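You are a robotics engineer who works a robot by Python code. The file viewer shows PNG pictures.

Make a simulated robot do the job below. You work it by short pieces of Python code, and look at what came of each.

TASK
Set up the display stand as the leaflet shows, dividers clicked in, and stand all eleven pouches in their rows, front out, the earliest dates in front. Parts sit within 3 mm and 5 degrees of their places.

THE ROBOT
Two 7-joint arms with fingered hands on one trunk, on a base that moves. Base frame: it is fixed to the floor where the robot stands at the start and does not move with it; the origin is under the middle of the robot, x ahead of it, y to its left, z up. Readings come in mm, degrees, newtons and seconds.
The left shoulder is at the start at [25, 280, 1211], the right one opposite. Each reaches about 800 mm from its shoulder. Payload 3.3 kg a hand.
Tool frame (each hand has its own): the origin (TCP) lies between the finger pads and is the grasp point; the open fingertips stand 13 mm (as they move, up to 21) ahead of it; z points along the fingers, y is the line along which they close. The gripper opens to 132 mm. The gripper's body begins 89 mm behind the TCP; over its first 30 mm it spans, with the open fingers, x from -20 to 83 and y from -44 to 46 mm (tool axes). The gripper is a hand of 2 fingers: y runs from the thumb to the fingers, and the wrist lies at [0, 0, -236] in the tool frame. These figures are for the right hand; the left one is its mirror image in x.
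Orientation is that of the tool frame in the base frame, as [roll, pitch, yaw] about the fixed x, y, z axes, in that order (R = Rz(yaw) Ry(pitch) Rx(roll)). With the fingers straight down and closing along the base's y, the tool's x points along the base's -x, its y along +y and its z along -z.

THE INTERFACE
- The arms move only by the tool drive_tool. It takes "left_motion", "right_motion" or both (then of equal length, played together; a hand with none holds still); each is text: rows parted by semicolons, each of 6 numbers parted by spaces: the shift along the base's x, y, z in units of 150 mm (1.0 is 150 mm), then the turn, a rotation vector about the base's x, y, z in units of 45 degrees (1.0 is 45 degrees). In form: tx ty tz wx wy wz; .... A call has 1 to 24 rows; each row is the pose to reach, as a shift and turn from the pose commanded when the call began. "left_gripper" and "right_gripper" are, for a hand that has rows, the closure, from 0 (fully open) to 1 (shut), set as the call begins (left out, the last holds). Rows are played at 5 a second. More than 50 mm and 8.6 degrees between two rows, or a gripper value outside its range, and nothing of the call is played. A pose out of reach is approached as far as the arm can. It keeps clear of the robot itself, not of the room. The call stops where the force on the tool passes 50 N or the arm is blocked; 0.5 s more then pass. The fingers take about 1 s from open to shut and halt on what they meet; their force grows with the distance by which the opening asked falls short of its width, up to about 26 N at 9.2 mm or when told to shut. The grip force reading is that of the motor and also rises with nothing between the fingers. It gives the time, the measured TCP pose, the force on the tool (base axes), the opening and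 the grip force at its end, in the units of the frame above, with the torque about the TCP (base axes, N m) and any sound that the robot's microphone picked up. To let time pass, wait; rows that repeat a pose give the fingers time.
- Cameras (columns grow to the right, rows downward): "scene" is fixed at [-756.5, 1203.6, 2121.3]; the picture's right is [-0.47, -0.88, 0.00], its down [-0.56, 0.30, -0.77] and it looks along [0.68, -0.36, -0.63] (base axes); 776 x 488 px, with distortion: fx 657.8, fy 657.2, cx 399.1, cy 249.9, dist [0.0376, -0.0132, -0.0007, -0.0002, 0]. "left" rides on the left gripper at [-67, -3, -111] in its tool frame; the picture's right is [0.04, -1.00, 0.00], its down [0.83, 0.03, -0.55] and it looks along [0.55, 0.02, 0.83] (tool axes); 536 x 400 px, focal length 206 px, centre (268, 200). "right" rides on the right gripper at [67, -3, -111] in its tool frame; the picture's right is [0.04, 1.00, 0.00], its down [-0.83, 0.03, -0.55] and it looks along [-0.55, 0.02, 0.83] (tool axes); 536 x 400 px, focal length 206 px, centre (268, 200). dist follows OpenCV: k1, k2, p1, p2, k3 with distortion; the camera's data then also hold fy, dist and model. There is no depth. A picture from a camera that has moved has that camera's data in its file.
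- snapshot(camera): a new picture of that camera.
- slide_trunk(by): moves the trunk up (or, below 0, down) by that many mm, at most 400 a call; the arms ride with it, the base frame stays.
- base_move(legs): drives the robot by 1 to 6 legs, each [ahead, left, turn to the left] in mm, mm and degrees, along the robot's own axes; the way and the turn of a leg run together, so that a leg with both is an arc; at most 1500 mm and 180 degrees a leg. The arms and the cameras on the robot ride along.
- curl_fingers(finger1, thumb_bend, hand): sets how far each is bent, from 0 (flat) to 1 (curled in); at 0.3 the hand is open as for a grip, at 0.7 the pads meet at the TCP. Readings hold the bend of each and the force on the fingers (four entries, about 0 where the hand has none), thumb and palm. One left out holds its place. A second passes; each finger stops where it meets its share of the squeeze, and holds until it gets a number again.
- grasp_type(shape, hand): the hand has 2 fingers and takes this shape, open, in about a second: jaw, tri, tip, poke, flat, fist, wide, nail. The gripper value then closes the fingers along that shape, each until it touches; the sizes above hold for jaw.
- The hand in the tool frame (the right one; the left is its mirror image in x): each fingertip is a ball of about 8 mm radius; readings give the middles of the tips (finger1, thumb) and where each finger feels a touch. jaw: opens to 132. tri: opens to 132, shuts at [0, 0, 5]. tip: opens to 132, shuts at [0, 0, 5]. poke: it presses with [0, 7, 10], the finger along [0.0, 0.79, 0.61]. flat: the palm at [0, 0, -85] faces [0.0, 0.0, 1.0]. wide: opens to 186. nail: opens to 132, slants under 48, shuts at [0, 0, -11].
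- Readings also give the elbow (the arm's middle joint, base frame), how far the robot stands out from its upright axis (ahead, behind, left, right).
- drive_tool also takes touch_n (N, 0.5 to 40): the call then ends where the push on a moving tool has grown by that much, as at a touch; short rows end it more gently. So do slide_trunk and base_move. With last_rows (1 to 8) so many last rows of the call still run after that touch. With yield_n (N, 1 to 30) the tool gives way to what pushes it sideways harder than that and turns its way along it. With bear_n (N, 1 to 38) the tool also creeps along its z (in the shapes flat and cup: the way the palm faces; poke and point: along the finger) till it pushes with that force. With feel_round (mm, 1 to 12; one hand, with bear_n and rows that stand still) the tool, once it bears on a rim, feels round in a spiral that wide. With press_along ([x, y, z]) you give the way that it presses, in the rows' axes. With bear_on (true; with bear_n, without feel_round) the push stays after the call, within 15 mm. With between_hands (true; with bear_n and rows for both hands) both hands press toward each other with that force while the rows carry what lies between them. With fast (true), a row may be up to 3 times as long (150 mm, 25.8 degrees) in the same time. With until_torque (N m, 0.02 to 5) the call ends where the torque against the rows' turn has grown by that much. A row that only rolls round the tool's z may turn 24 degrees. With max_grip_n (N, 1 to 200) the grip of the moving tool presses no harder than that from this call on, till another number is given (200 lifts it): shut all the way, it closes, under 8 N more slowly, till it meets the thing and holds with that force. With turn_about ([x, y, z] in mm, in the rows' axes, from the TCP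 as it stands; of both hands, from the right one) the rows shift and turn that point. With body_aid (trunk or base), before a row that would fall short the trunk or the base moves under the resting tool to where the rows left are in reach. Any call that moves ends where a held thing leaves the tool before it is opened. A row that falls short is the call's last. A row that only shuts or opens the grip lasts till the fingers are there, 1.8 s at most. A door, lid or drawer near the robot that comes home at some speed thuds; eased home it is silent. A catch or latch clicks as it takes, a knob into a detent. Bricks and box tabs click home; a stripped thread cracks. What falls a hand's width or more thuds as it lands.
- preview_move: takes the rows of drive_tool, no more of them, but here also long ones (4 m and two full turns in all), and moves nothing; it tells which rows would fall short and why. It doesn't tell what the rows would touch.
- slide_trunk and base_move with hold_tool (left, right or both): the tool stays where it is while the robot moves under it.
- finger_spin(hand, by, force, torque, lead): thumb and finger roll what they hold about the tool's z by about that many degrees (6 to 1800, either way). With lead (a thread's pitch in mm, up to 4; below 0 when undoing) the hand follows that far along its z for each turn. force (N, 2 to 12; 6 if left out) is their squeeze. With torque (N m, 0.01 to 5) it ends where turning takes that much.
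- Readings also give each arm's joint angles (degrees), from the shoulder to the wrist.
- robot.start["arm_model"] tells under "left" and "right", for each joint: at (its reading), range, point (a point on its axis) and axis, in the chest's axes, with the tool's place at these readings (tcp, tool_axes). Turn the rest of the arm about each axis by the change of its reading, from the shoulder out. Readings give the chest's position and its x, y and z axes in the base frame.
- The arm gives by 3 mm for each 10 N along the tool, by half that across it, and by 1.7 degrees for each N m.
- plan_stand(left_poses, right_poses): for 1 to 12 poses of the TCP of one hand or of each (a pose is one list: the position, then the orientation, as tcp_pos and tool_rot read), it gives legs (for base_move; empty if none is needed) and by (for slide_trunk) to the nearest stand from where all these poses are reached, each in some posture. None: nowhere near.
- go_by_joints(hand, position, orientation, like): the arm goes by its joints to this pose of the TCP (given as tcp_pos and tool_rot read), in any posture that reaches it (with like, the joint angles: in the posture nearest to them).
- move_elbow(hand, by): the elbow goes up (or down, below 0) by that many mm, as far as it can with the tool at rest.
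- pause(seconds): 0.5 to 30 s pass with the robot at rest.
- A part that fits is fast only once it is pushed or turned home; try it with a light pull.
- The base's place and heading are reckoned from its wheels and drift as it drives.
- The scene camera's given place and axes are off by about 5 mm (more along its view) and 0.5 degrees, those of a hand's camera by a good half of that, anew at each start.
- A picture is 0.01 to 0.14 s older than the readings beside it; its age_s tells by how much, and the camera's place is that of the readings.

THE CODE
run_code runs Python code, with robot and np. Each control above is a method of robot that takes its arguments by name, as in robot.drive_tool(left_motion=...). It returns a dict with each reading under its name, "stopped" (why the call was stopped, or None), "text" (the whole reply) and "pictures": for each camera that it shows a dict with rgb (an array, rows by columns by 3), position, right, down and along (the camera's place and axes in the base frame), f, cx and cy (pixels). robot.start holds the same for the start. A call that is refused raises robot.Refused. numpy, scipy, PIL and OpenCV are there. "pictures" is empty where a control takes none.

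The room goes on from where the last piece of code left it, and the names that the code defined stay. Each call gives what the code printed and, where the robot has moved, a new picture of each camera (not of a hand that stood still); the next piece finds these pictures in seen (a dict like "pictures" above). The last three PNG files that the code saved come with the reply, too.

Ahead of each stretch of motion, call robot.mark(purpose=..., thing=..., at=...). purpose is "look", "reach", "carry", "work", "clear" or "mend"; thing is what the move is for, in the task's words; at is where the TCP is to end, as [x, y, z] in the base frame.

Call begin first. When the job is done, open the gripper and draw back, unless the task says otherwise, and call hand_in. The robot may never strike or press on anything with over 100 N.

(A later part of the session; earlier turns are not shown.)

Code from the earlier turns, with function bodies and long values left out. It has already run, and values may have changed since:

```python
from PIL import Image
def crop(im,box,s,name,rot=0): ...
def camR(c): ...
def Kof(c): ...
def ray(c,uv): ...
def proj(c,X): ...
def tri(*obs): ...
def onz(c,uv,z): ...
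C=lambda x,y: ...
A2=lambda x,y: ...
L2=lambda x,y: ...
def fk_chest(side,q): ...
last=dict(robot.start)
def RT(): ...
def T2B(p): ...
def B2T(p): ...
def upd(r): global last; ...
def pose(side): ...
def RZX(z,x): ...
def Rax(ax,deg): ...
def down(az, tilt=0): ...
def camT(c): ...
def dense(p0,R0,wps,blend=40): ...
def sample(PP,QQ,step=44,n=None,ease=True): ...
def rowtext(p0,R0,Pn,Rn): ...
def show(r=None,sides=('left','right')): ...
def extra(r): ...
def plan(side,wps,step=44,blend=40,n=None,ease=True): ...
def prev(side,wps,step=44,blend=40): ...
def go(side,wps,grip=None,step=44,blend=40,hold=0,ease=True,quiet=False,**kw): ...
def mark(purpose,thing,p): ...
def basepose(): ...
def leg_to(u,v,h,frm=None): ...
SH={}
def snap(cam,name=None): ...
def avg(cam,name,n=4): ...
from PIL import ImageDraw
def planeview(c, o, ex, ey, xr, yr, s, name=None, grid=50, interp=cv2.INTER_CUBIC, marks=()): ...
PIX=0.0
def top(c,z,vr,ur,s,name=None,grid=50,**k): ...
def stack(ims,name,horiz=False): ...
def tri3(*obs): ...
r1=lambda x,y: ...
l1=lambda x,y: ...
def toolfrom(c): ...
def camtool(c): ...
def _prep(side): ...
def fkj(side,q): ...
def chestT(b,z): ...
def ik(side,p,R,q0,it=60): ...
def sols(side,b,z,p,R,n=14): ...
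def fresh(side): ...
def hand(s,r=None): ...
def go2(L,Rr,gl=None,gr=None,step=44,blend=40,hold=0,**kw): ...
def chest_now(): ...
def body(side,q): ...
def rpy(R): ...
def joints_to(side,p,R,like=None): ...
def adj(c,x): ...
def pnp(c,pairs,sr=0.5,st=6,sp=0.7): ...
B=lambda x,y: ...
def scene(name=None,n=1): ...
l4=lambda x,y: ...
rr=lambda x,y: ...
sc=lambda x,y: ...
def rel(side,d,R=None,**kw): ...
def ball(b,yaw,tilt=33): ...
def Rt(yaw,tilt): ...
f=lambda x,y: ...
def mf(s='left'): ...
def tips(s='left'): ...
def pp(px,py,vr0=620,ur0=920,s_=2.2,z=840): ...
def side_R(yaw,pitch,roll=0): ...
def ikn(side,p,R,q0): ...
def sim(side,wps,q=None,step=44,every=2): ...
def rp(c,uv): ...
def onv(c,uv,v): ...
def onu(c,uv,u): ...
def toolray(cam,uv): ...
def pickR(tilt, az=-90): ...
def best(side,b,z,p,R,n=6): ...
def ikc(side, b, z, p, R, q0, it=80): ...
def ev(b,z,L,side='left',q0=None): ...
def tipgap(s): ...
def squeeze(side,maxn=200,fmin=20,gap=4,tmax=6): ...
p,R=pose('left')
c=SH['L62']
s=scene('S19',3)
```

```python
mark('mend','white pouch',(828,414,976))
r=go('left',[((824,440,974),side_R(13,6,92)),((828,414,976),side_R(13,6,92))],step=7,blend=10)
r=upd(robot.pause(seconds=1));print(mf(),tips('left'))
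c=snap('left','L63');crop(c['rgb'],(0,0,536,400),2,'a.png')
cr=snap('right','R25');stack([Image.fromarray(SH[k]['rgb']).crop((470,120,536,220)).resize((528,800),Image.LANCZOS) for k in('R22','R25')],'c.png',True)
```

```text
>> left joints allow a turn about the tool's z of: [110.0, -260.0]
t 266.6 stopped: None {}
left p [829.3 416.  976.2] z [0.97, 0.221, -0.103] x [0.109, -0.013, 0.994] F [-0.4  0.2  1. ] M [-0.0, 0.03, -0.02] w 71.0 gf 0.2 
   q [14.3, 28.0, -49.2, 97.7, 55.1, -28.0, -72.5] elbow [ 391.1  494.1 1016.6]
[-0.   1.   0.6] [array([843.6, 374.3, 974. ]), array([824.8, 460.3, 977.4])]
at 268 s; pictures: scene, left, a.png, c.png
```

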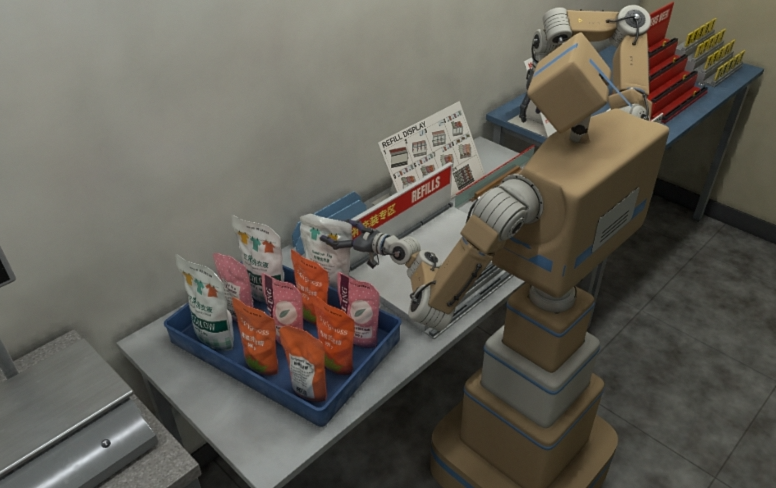

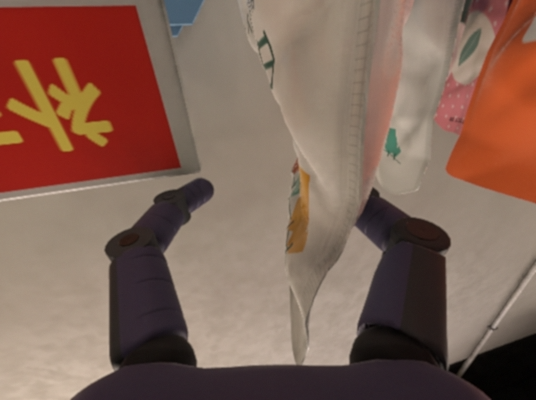

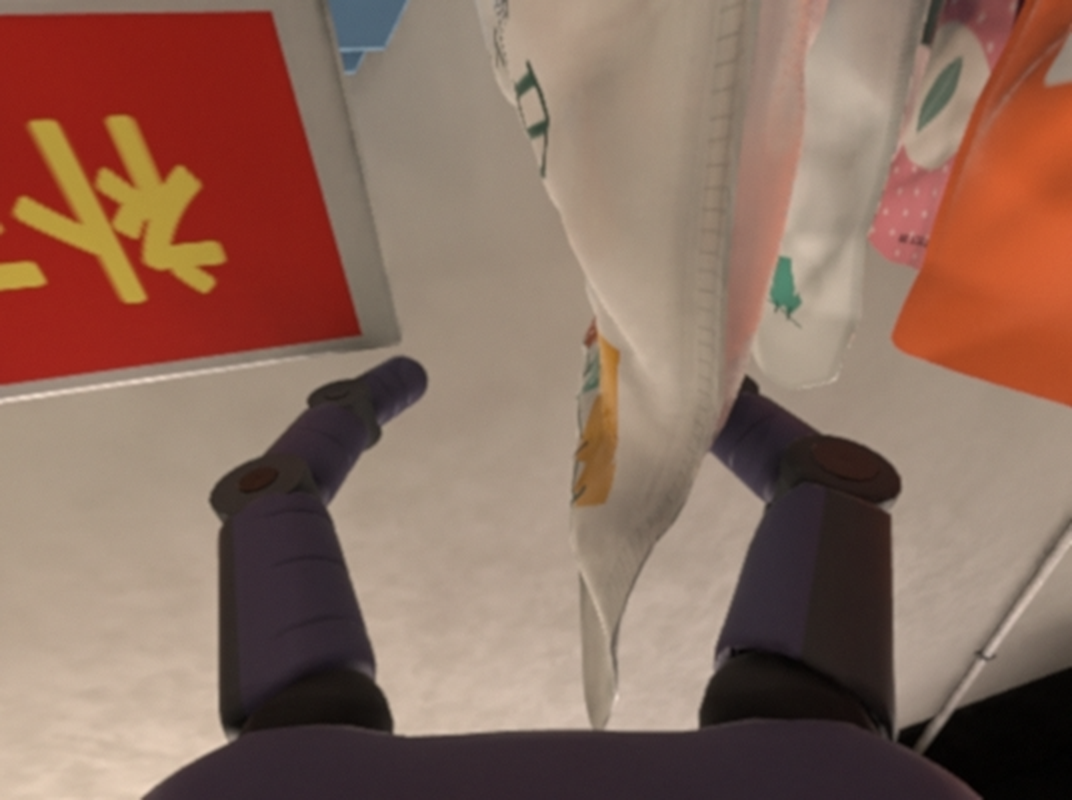

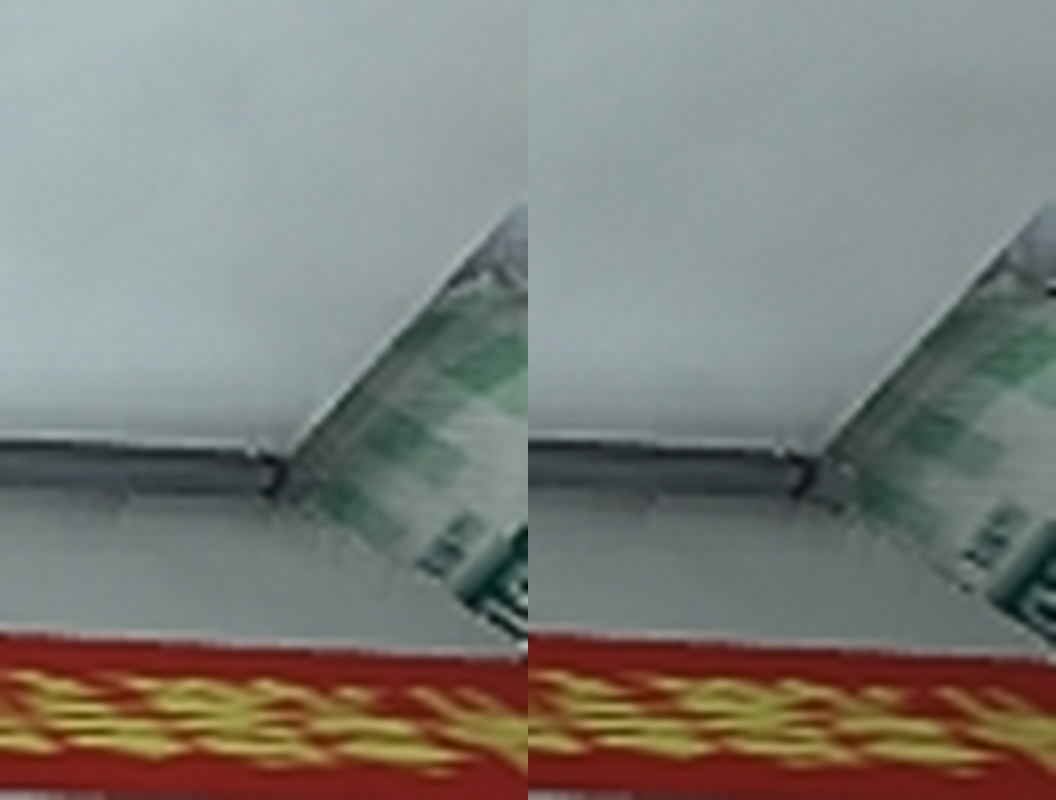

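```python
mark('clear','white pouch',(808,474,976))
r=go('left',[((808,474,976),side_R(13,6,92))],step=8,grip=0.42)
r=upd(robot.pause(seconds=1));print(mf(),tips('left'))
c=snap('left','L64');crop(c['rgb'],(0,0,536,400),2,'a.png')
cr=snap('right','R26');stack([Image.fromarray(SH[k]['rgb']).crop((470,120,536,220)).resize((528,800),Image.LANCZOS) for k in('R22','R26')],'c.png',True)
```

```text
>> left joints allow a turn about the tool's z of: [120.0, -270.0]
t 270.1 stopped: None {}
left p [807.6 476.5 975.8] z [0.967, 0.231, -0.107] x [0.113, -0.01, 0.994] F [ 0.3 -0.9 -0.1] M [-0.01, 0.03, -0.02] w 77.3 gf 0.1 
   q [8.6, 38.7, -45.5, 102.6, 51.8, -27.7, -64.4] elbow [ 359.8  542.6 1036. ]
[0.1 0.1 0.1] [array([821.6, 430.3, 972.4]), array([800.8, 521.3, 976.3])]
at 271 s; pictures: scene, left, a.png, c.png
```

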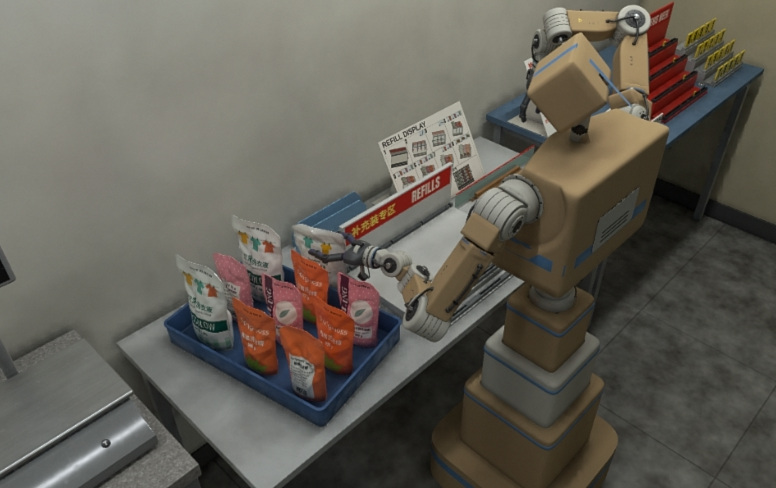

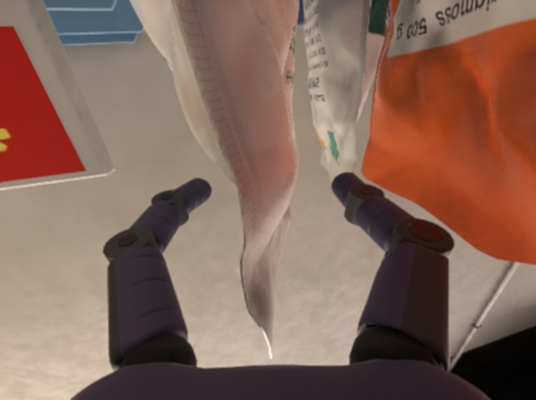

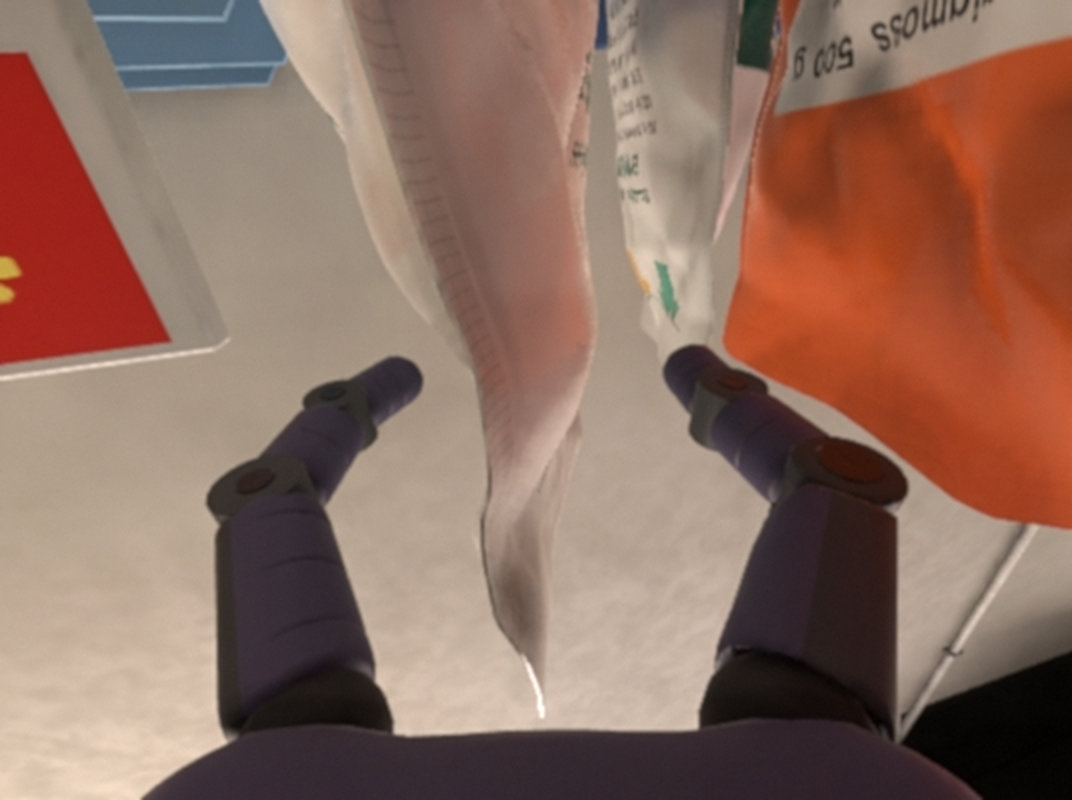

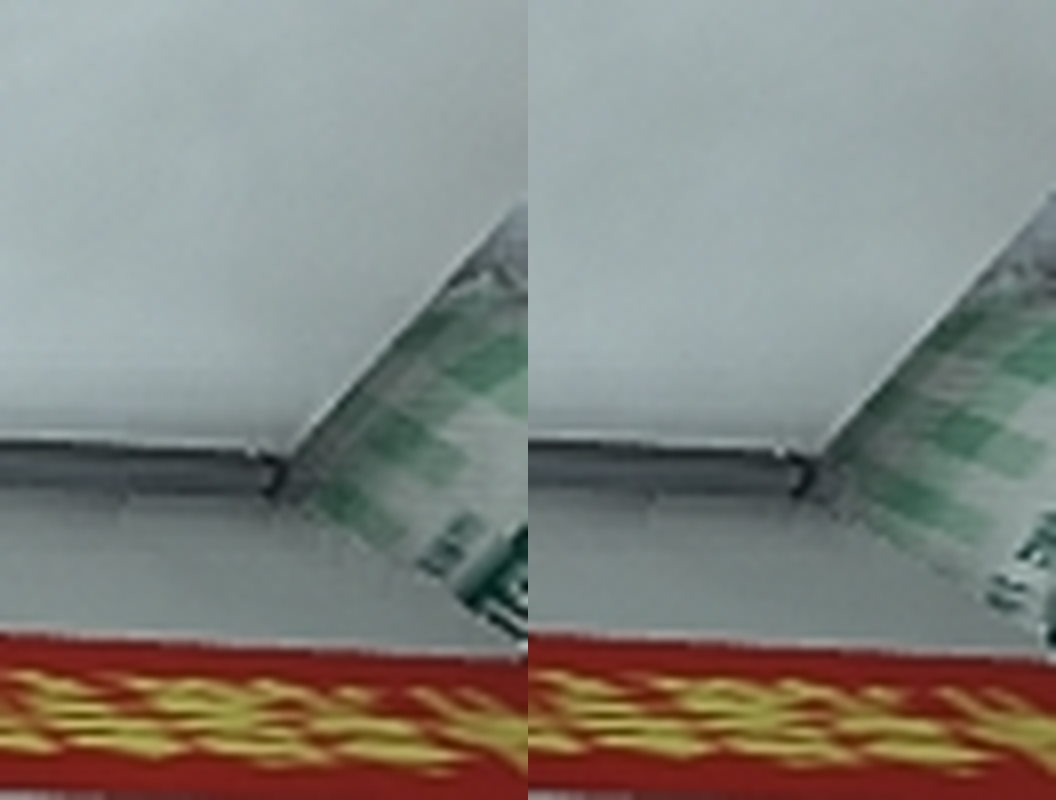

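```python
s=scene('S20',3)
p,R=pose('left')
W=[(p-90*R[:,2]+[0,0,0],R),((712,375,975),side_R(0,16,90)),((768,280,995),side_R(-25,47,90)),((770,300,1065),down(-45,-8))]
r=prev('left',W,blend=18);sim('left',W,every=3)
if 'every row is in reach' in r['text']:
    mark('clear','white pouch',p-90*R[:,2])
    r=go('left',W[:1],step=30)
    mark('reach','divider',(770,300,1065))
    r=go('left',W[1:],grip=0.75)
s=scene('S21',3)
stack([Image.fromarray(SH[k]['rgb']).crop((270,190,380,310)).resize((660,720),Image.LANCZOS) for k in('S20','S21')],'a.png',True)
```

```text
17 rows: every row is in reach
left fingertips at the last pose, as now bent (base frame): [[620.0, 482.0, 1060.0], [662.0, 565.0, 1060.0]]
0 [781. 468. 978.] [5, 39, -46, 107, 56, -27, -67] wr [ 552.  414. 1003.] el [ 345.  543. 1037.]
3 [714. 389. 977.] [-2, 42, -52, 127, 58, -34, -79] wr [ 486.  380. 1037.] el [ 313.  553. 1041.]
6 [740. 328. 985.] [23, 54, -51, 130, -3, -60, -27] wr [ 542.  367. 1108.] el [ 397.  595. 1104.]
9 [ 767.  283. 1000.] [57, 40, -49, 114, -78, -40, 23] wr [ 628.  350. 1179.] el [ 513.  543. 1156.]
12 [ 769.  292. 1038.] [91, 34, -78, 94, -83, -8, 21] wr [ 697.  340. 1258.] el [ 562.  513. 1281.]
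15 [ 770.  300. 1065.] [108, 21, -101, 72, -83, 16, 6] wr [ 747.  323. 1299.] el [ 575.  450. 1353.]
  >> left joints allow a turn about the tool's z of: [90.0, -260.0]
t 272.2 stopped: None {}
left p [720.1 452.8 985.5] z [0.968, 0.227, -0.107] x [0.113, -0.011, 0.994] F [ 0.8 -1.   0.1] M [0.02, -0.03, 0.02] w 77.3 gf 0.1 
   q [-4.0, 39.9, -49.7, 120.3, 67.5, -23.9, -79.9] elbow [ 303.5  547.2 1034.8]
  >> left joints allow a turn about the tool's z of: [200.0, -160.0]
t 276.3 stopped: None {}
left p [ 769.5  298.5 1062.6] z [0.094, -0.1, -0.99] x [0.704, -0.697, 0.137] F [ 0.4  0.6 -0.4] M [-0.01, 0.01, -0.04] w 32.9 gf 0.0 
   q [107.8, 21.7, -98.9, 73.3, -84.1, 15.0, 8.0] elbow [ 577.5  455.8 1352.3]
at 276 s; pictures: scene, left, a.png
```

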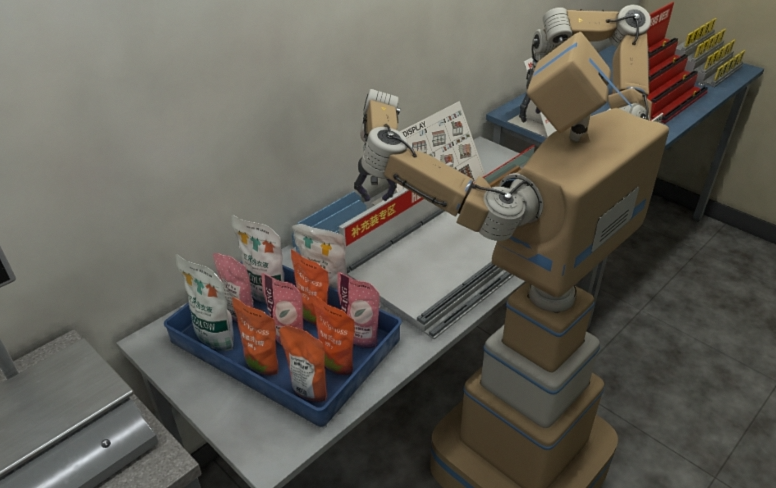

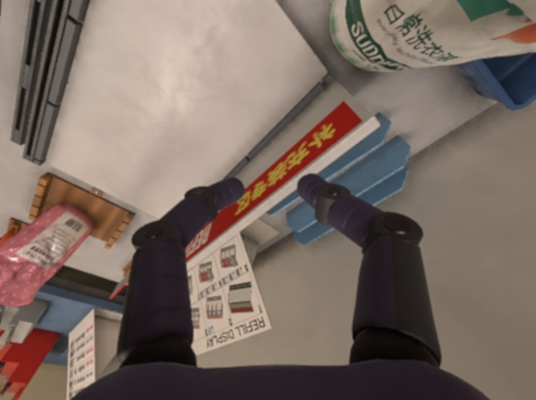

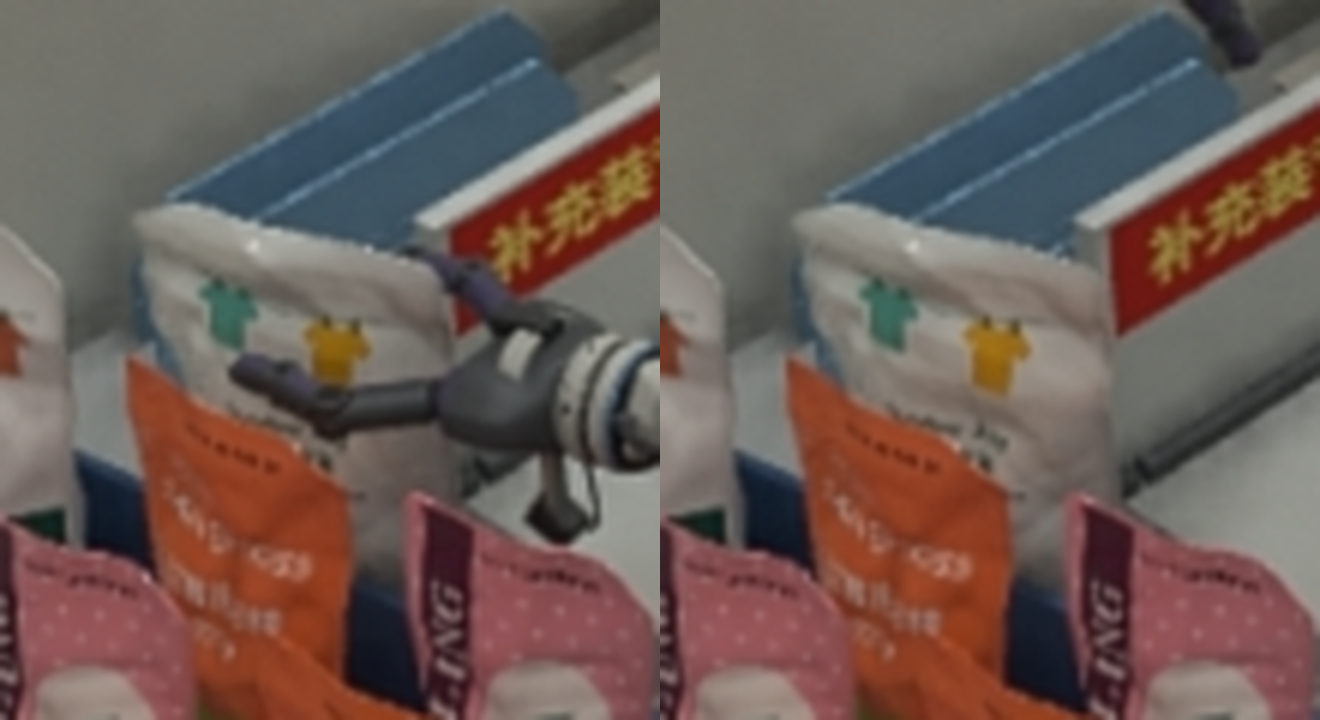

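```python
c=avg('left','L65',4);cr=avg('right','R27',4)
A=[top(SH['R27'],801,(400,-140),(860,800),2.5,None,0),top(SH['R27'],801,(400,-140),(560,460),2.5,None,0),top(SH['R1'],801,(400,-140),(860,800),2.5,None,0),top(SH['R1'],801,(400,-140),(560,460),2.5,None,0),top(SH['L65'],801,(400,-140),(860,800),2.5,None,0),top(SH['L65'],801,(400,-140),(560,460),2.5,None,0)]
for im,(u0,u1) in zip(A,[(860,800),(560,460)]*3):
    D=ImageDraw.Draw(im)
    for v in (363,182,36,-110): D.line([((400-v)*2.5,0),((400-v)*2.5,12)],fill=(255,0,0))
stack(A,'a.png');print('PIX',PIX)
```

```text
PIX 0.0
at 276 s; pictures: a.png
```

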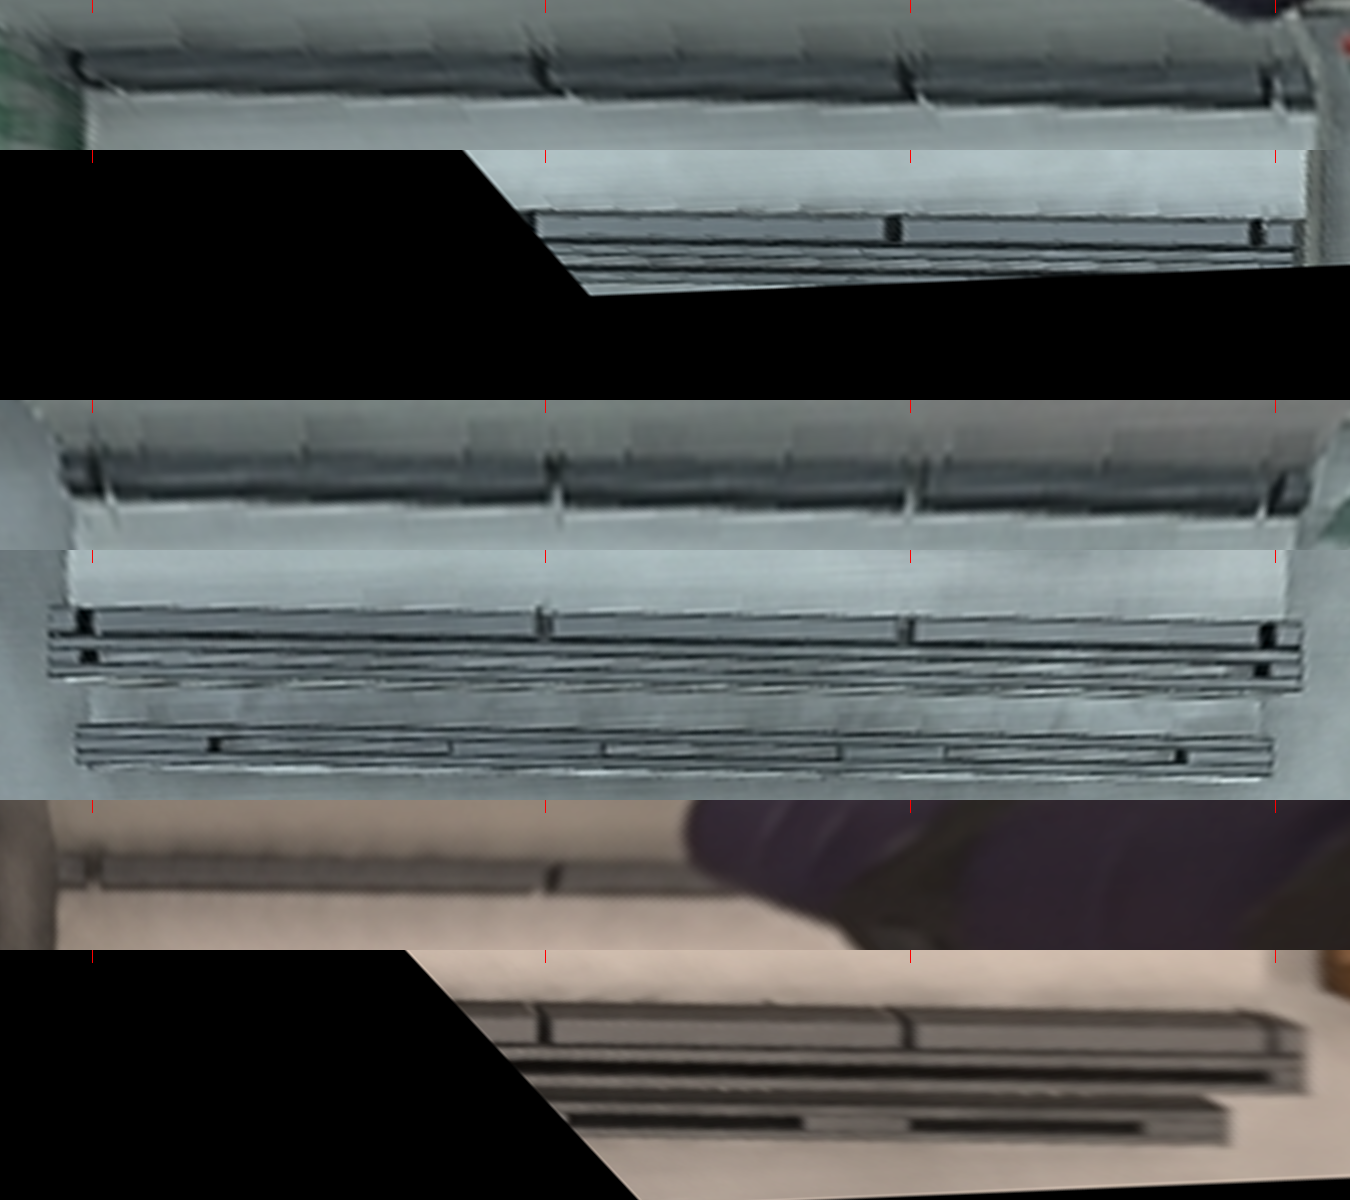

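```python
leg=leg_to(285,75,-38);print(leg)
mark('reach','divider',(793,-63,1033))
r=upd(robot.base_move(legs=[leg]));extra(r)
r=upd(robot.slide_trunk(by=-28));extra(r);show(r);print(basepose(),last['chest position'],last['chest axes'])
c=avg('left','L66',4);crop(c['rgb'],(0,0,536,400),2.4,'a.png')
```

```text
[8.419199349531393, -19.07224933906378, -37.6]
t 279.9 stopped: None {}
left p [ 796.3  -59.1 1036.2] z [0.016, -0.138, -0.99] x [0.138, -0.981, 0.139] F [-0.4  0.6  0.8] M [0.0, 0.0, 0.03] w 32.9 gf 0.1 
   q [108.3, 21.8, -99.3, 73.7, -83.8, 15.3, 8.2] elbow [ 735.2  182.5 1327.1]
right p [ 355.3 -421.7 1131.3] z [0.065, -0.056, -0.996] x [-0.793, 0.604, -0.085] F [-0.   0.5 -0.4] M [0.04, 0.03, -0.02] w 59.3 gf 0.1 
   q [145.8, 45.6, -123.5, 110.5, -83.9, 32.3, 56.1] elbow [ 122.1 -398.1 1415.4]
[277.9  74.8 -37.7] [252.3, 155.6, 1243.9] [[0.9409, -0.3382, -0.0181], [0.3382, 0.9411, 0.0006], [0.0169, -0.0067, 0.9998]]
at 280 s; pictures: scene, right, left, a.png
```

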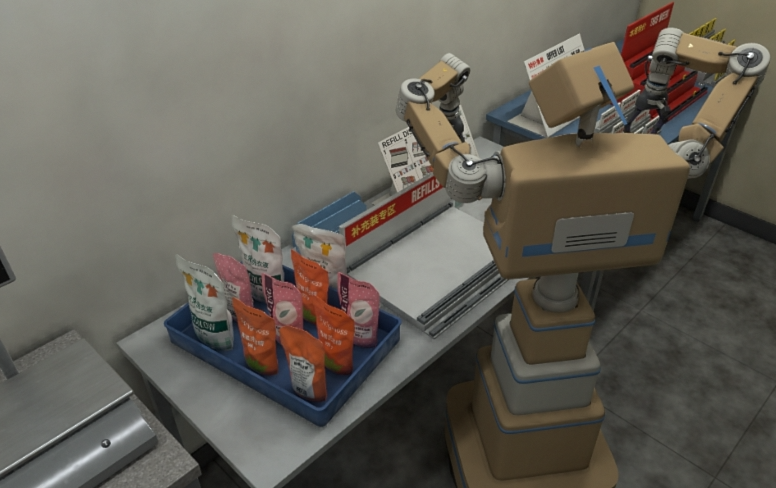

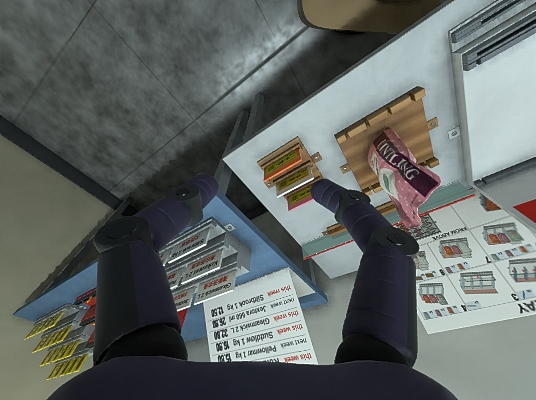

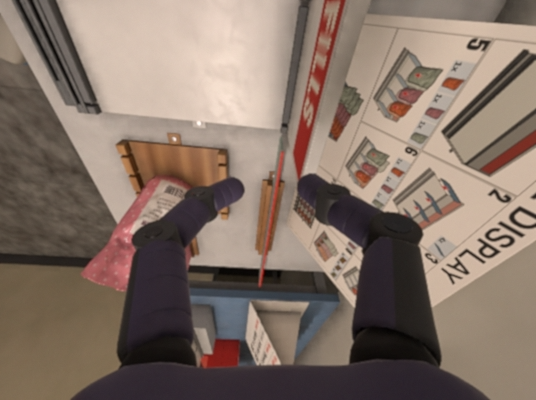

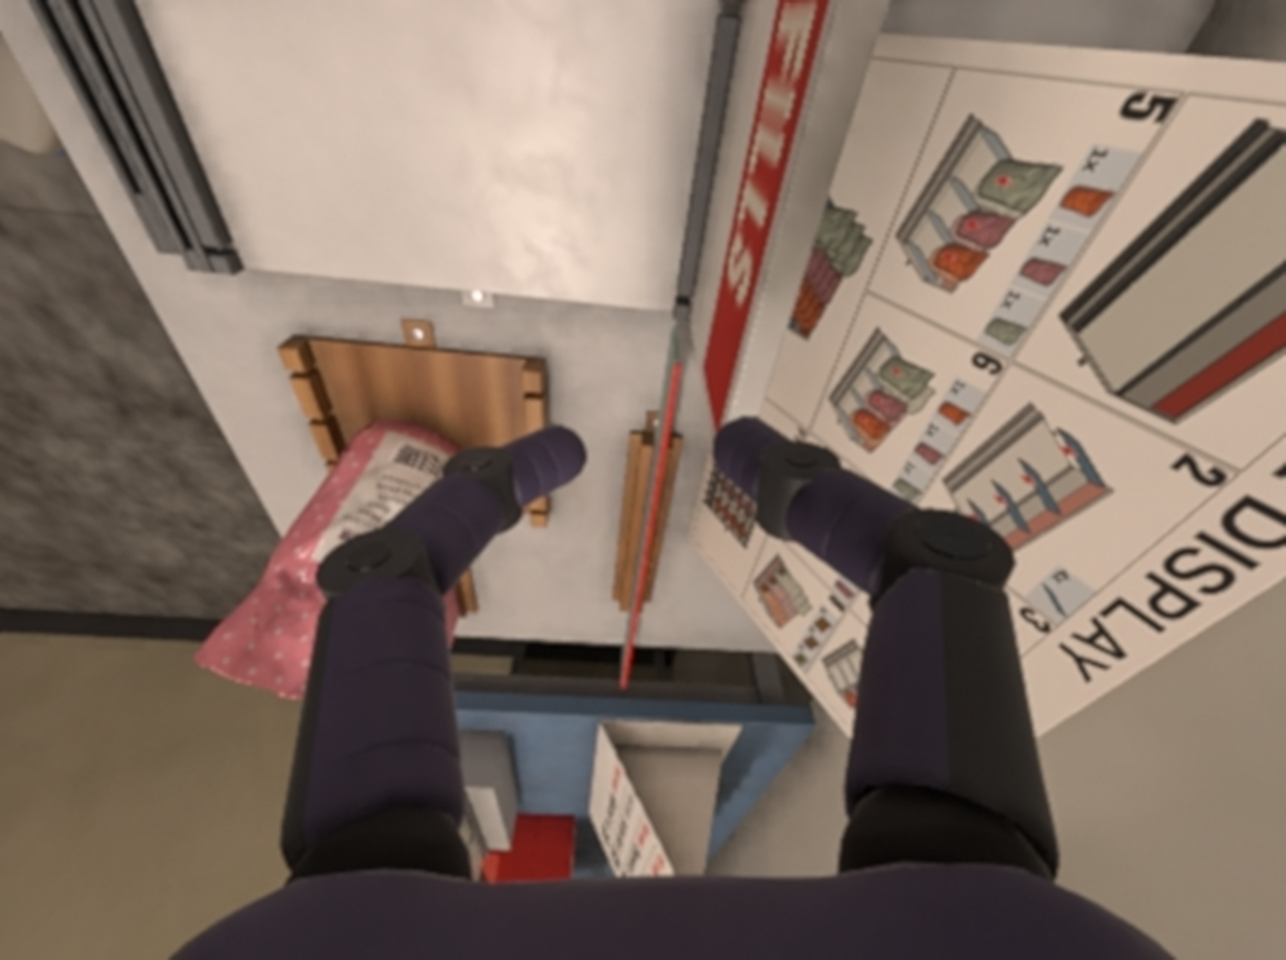

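```python
W=[((850,150,1035),pickR(6)),((912,235,1020),pickR(4))]
r=prev('left',W)
if 'every row is in reach' in r['text']:
    mark('reach','divider',(912,235,1020))
    r=go('left',W,grip=0.8)
    c=avg('left','L67',4);crop(c['rgb'],(0,0,536,400),2.4,'a.png')
```

```text
9 rows: every row is in reach
left fingertips at the last pose, as now bent (base frame): [[771.0, 498.0, 1013.0], [818.0, 513.0, 1017.0]]
  >> left joints allow a turn about the tool's z of: [140.0, -200.0]
t 282.7 stopped: None {}
left p [ 910.2  235.2 1020.4] z [0.07, 0.005, -0.998] x [0.002, -1.0, -0.005] F [-1.1 -0.4 -0.3] M [-0.0, -0.01, -0.02] w 27.0 gf 0.0 
   q [130.2, 56.1, -135.6, 84.2, -78.8, 18.0, -30.1] elbow [ 732.6  371.8 1342.4]
at 283 s; pictures: scene, left, a.png
```

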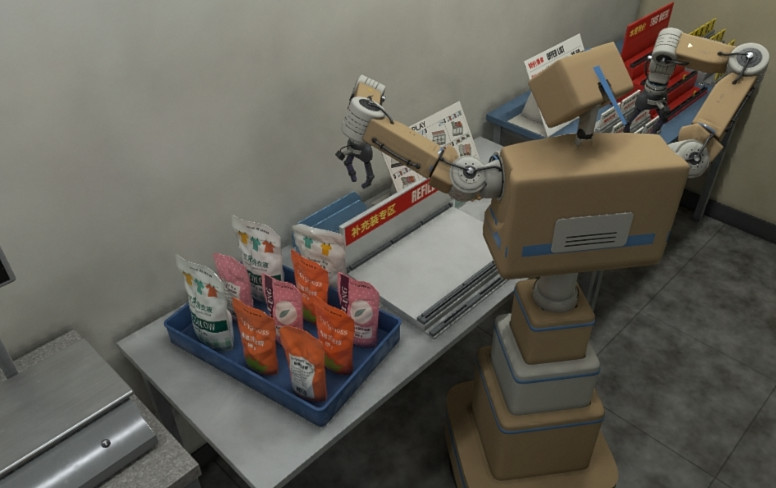

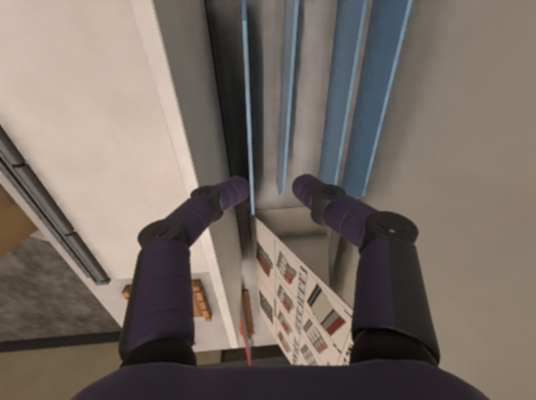

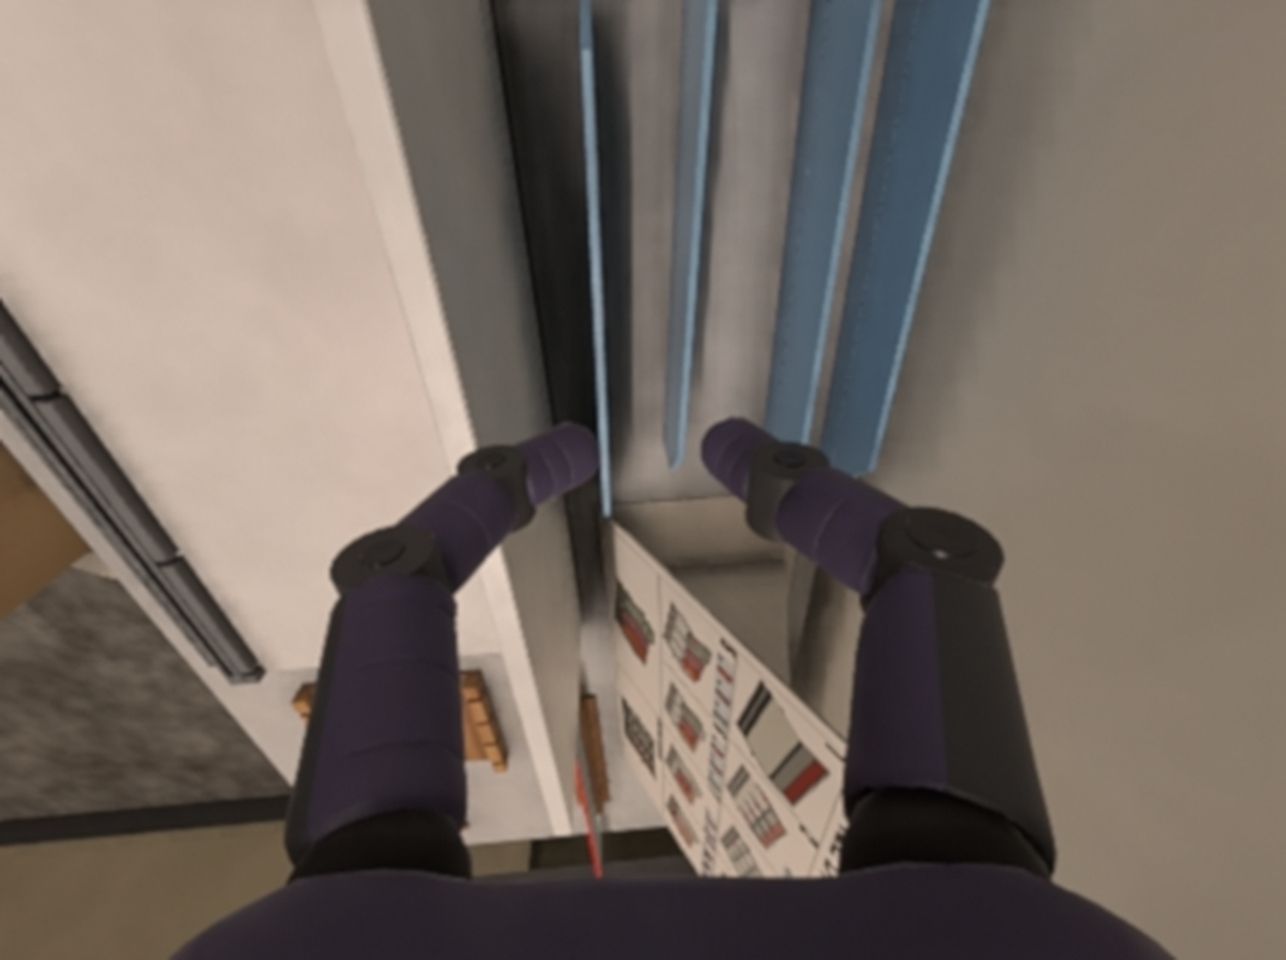

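```python
A=top(SH['L66'],801,(120,-220),(880,460),2.2,None,50,marks=[(35,831),(-111,831),(37,528),(-109,528)])
B=top(SH['L67'],801,(220,-160),(600,460),2.2,None,50,marks=[(182.5,528),(37,528),(-109,528)])
stack([A,B],'a.png',True)
top(SH['L67'],843,(420,20),(1120,860),3,'b.png',20)
top(SH['L67'],960,(380,-140),(880,810),2.5,'c.png',10)
```

```text
at 283 s; pictures: a.png, b.png, c.png
```

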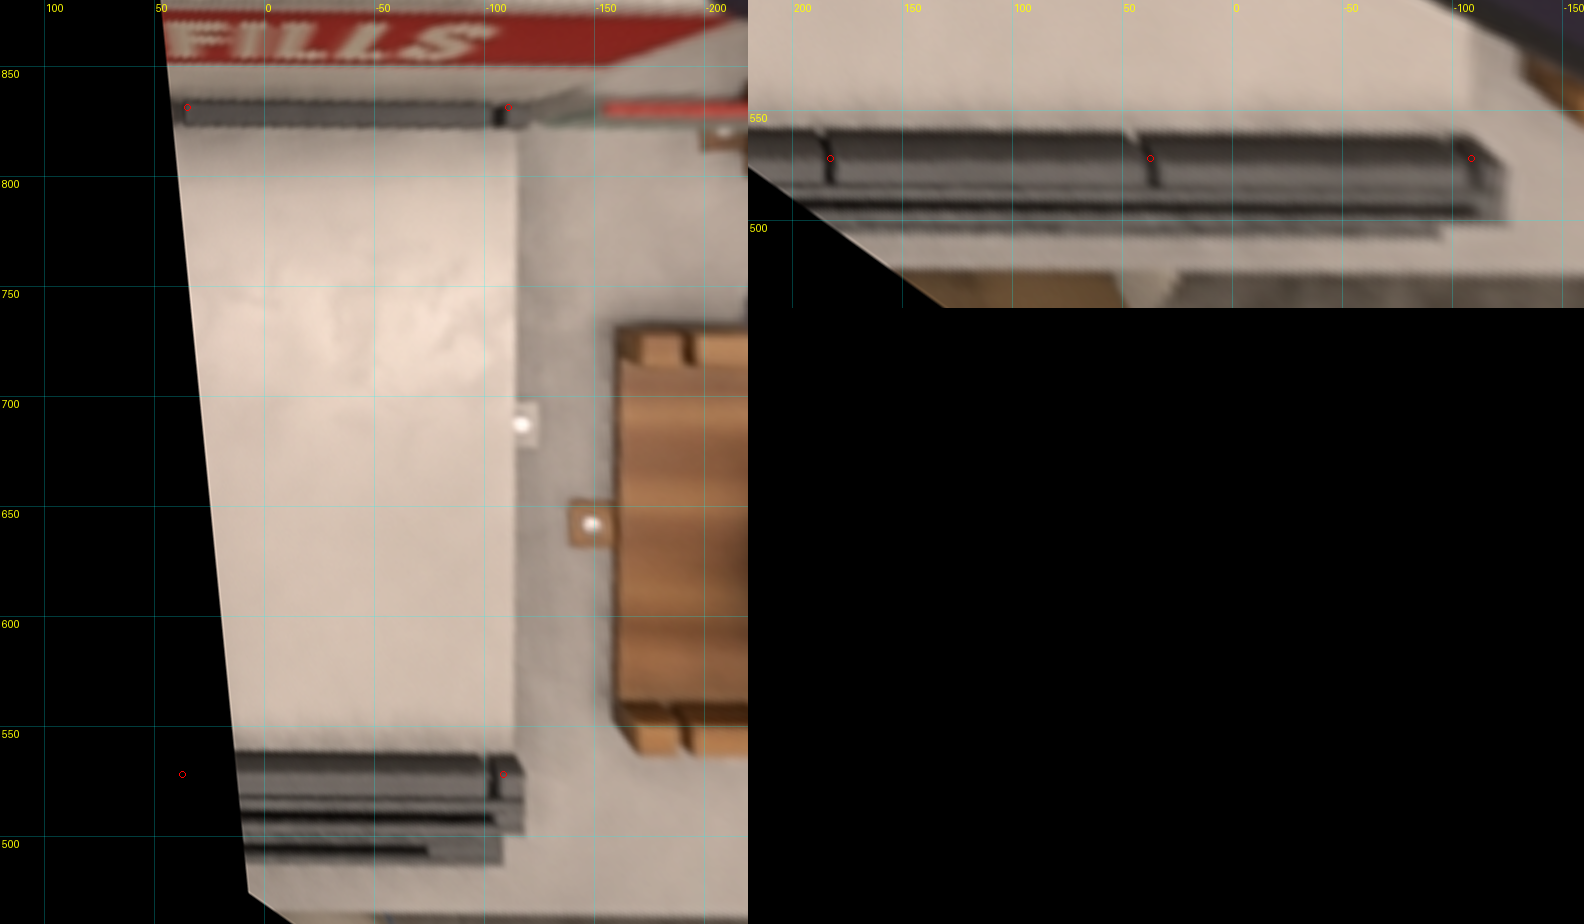

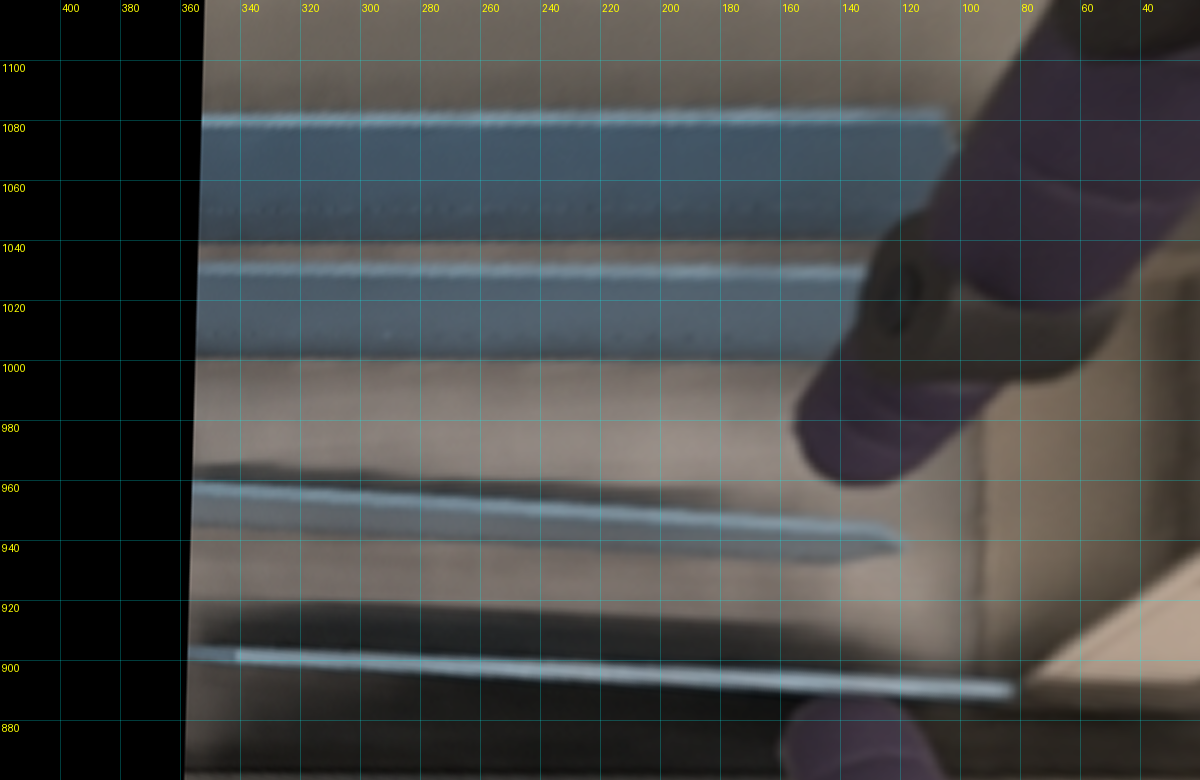

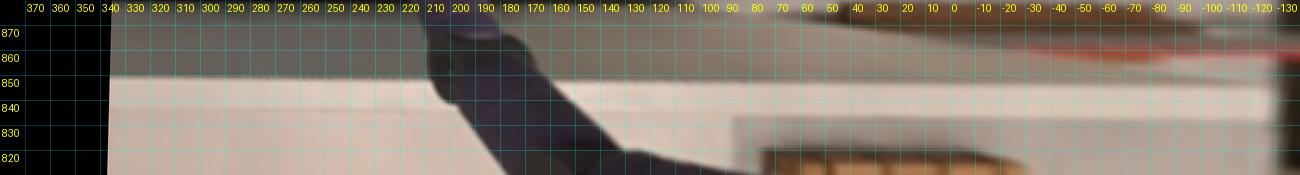

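```python
W=[((948,256,985),down(-93.5)),((952,258,872),down(-93.5))]
r=prev('left',W+[((952,258,827),down(-93.5))])
if 'every row is in reach' in r['text']:
    mark('reach','divider',(952,258,827))
    r=go('left',W)
    c=avg('left','L68',4);crop(c['rgb'],(0,0,536,400),2.4,'a.png')
    top(c,843,(340,20),(1100,860),4,'b.png',20,marks=[(t[1],t[0]) for t in tips('left')])
```

```text
7 rows: every row is in reach
left fingertips at the last pose, as now bent (base frame): [[806.0, 535.0, 822.0], [847.0, 545.0, 823.0]]
  >> left joints allow a turn about the tool's z of: [130.0, -240.0]
t 284.4 stopped: None {}
left p [952.9 258.7 872.6] z [-0.002, -0.007, -1.0] x [-0.061, -0.998, 0.007] F [0.  0.4 0. ] M [0.03, 0.01, 0.02] w 27.0 gf 0.1 
   q [95.4, 50.3, -127.0, 52.2, -63.7, 22.6, -49.5] elbow [ 762.8  325.  1246.9]
at 284 s; pictures: scene, left, a.png, b.png
```

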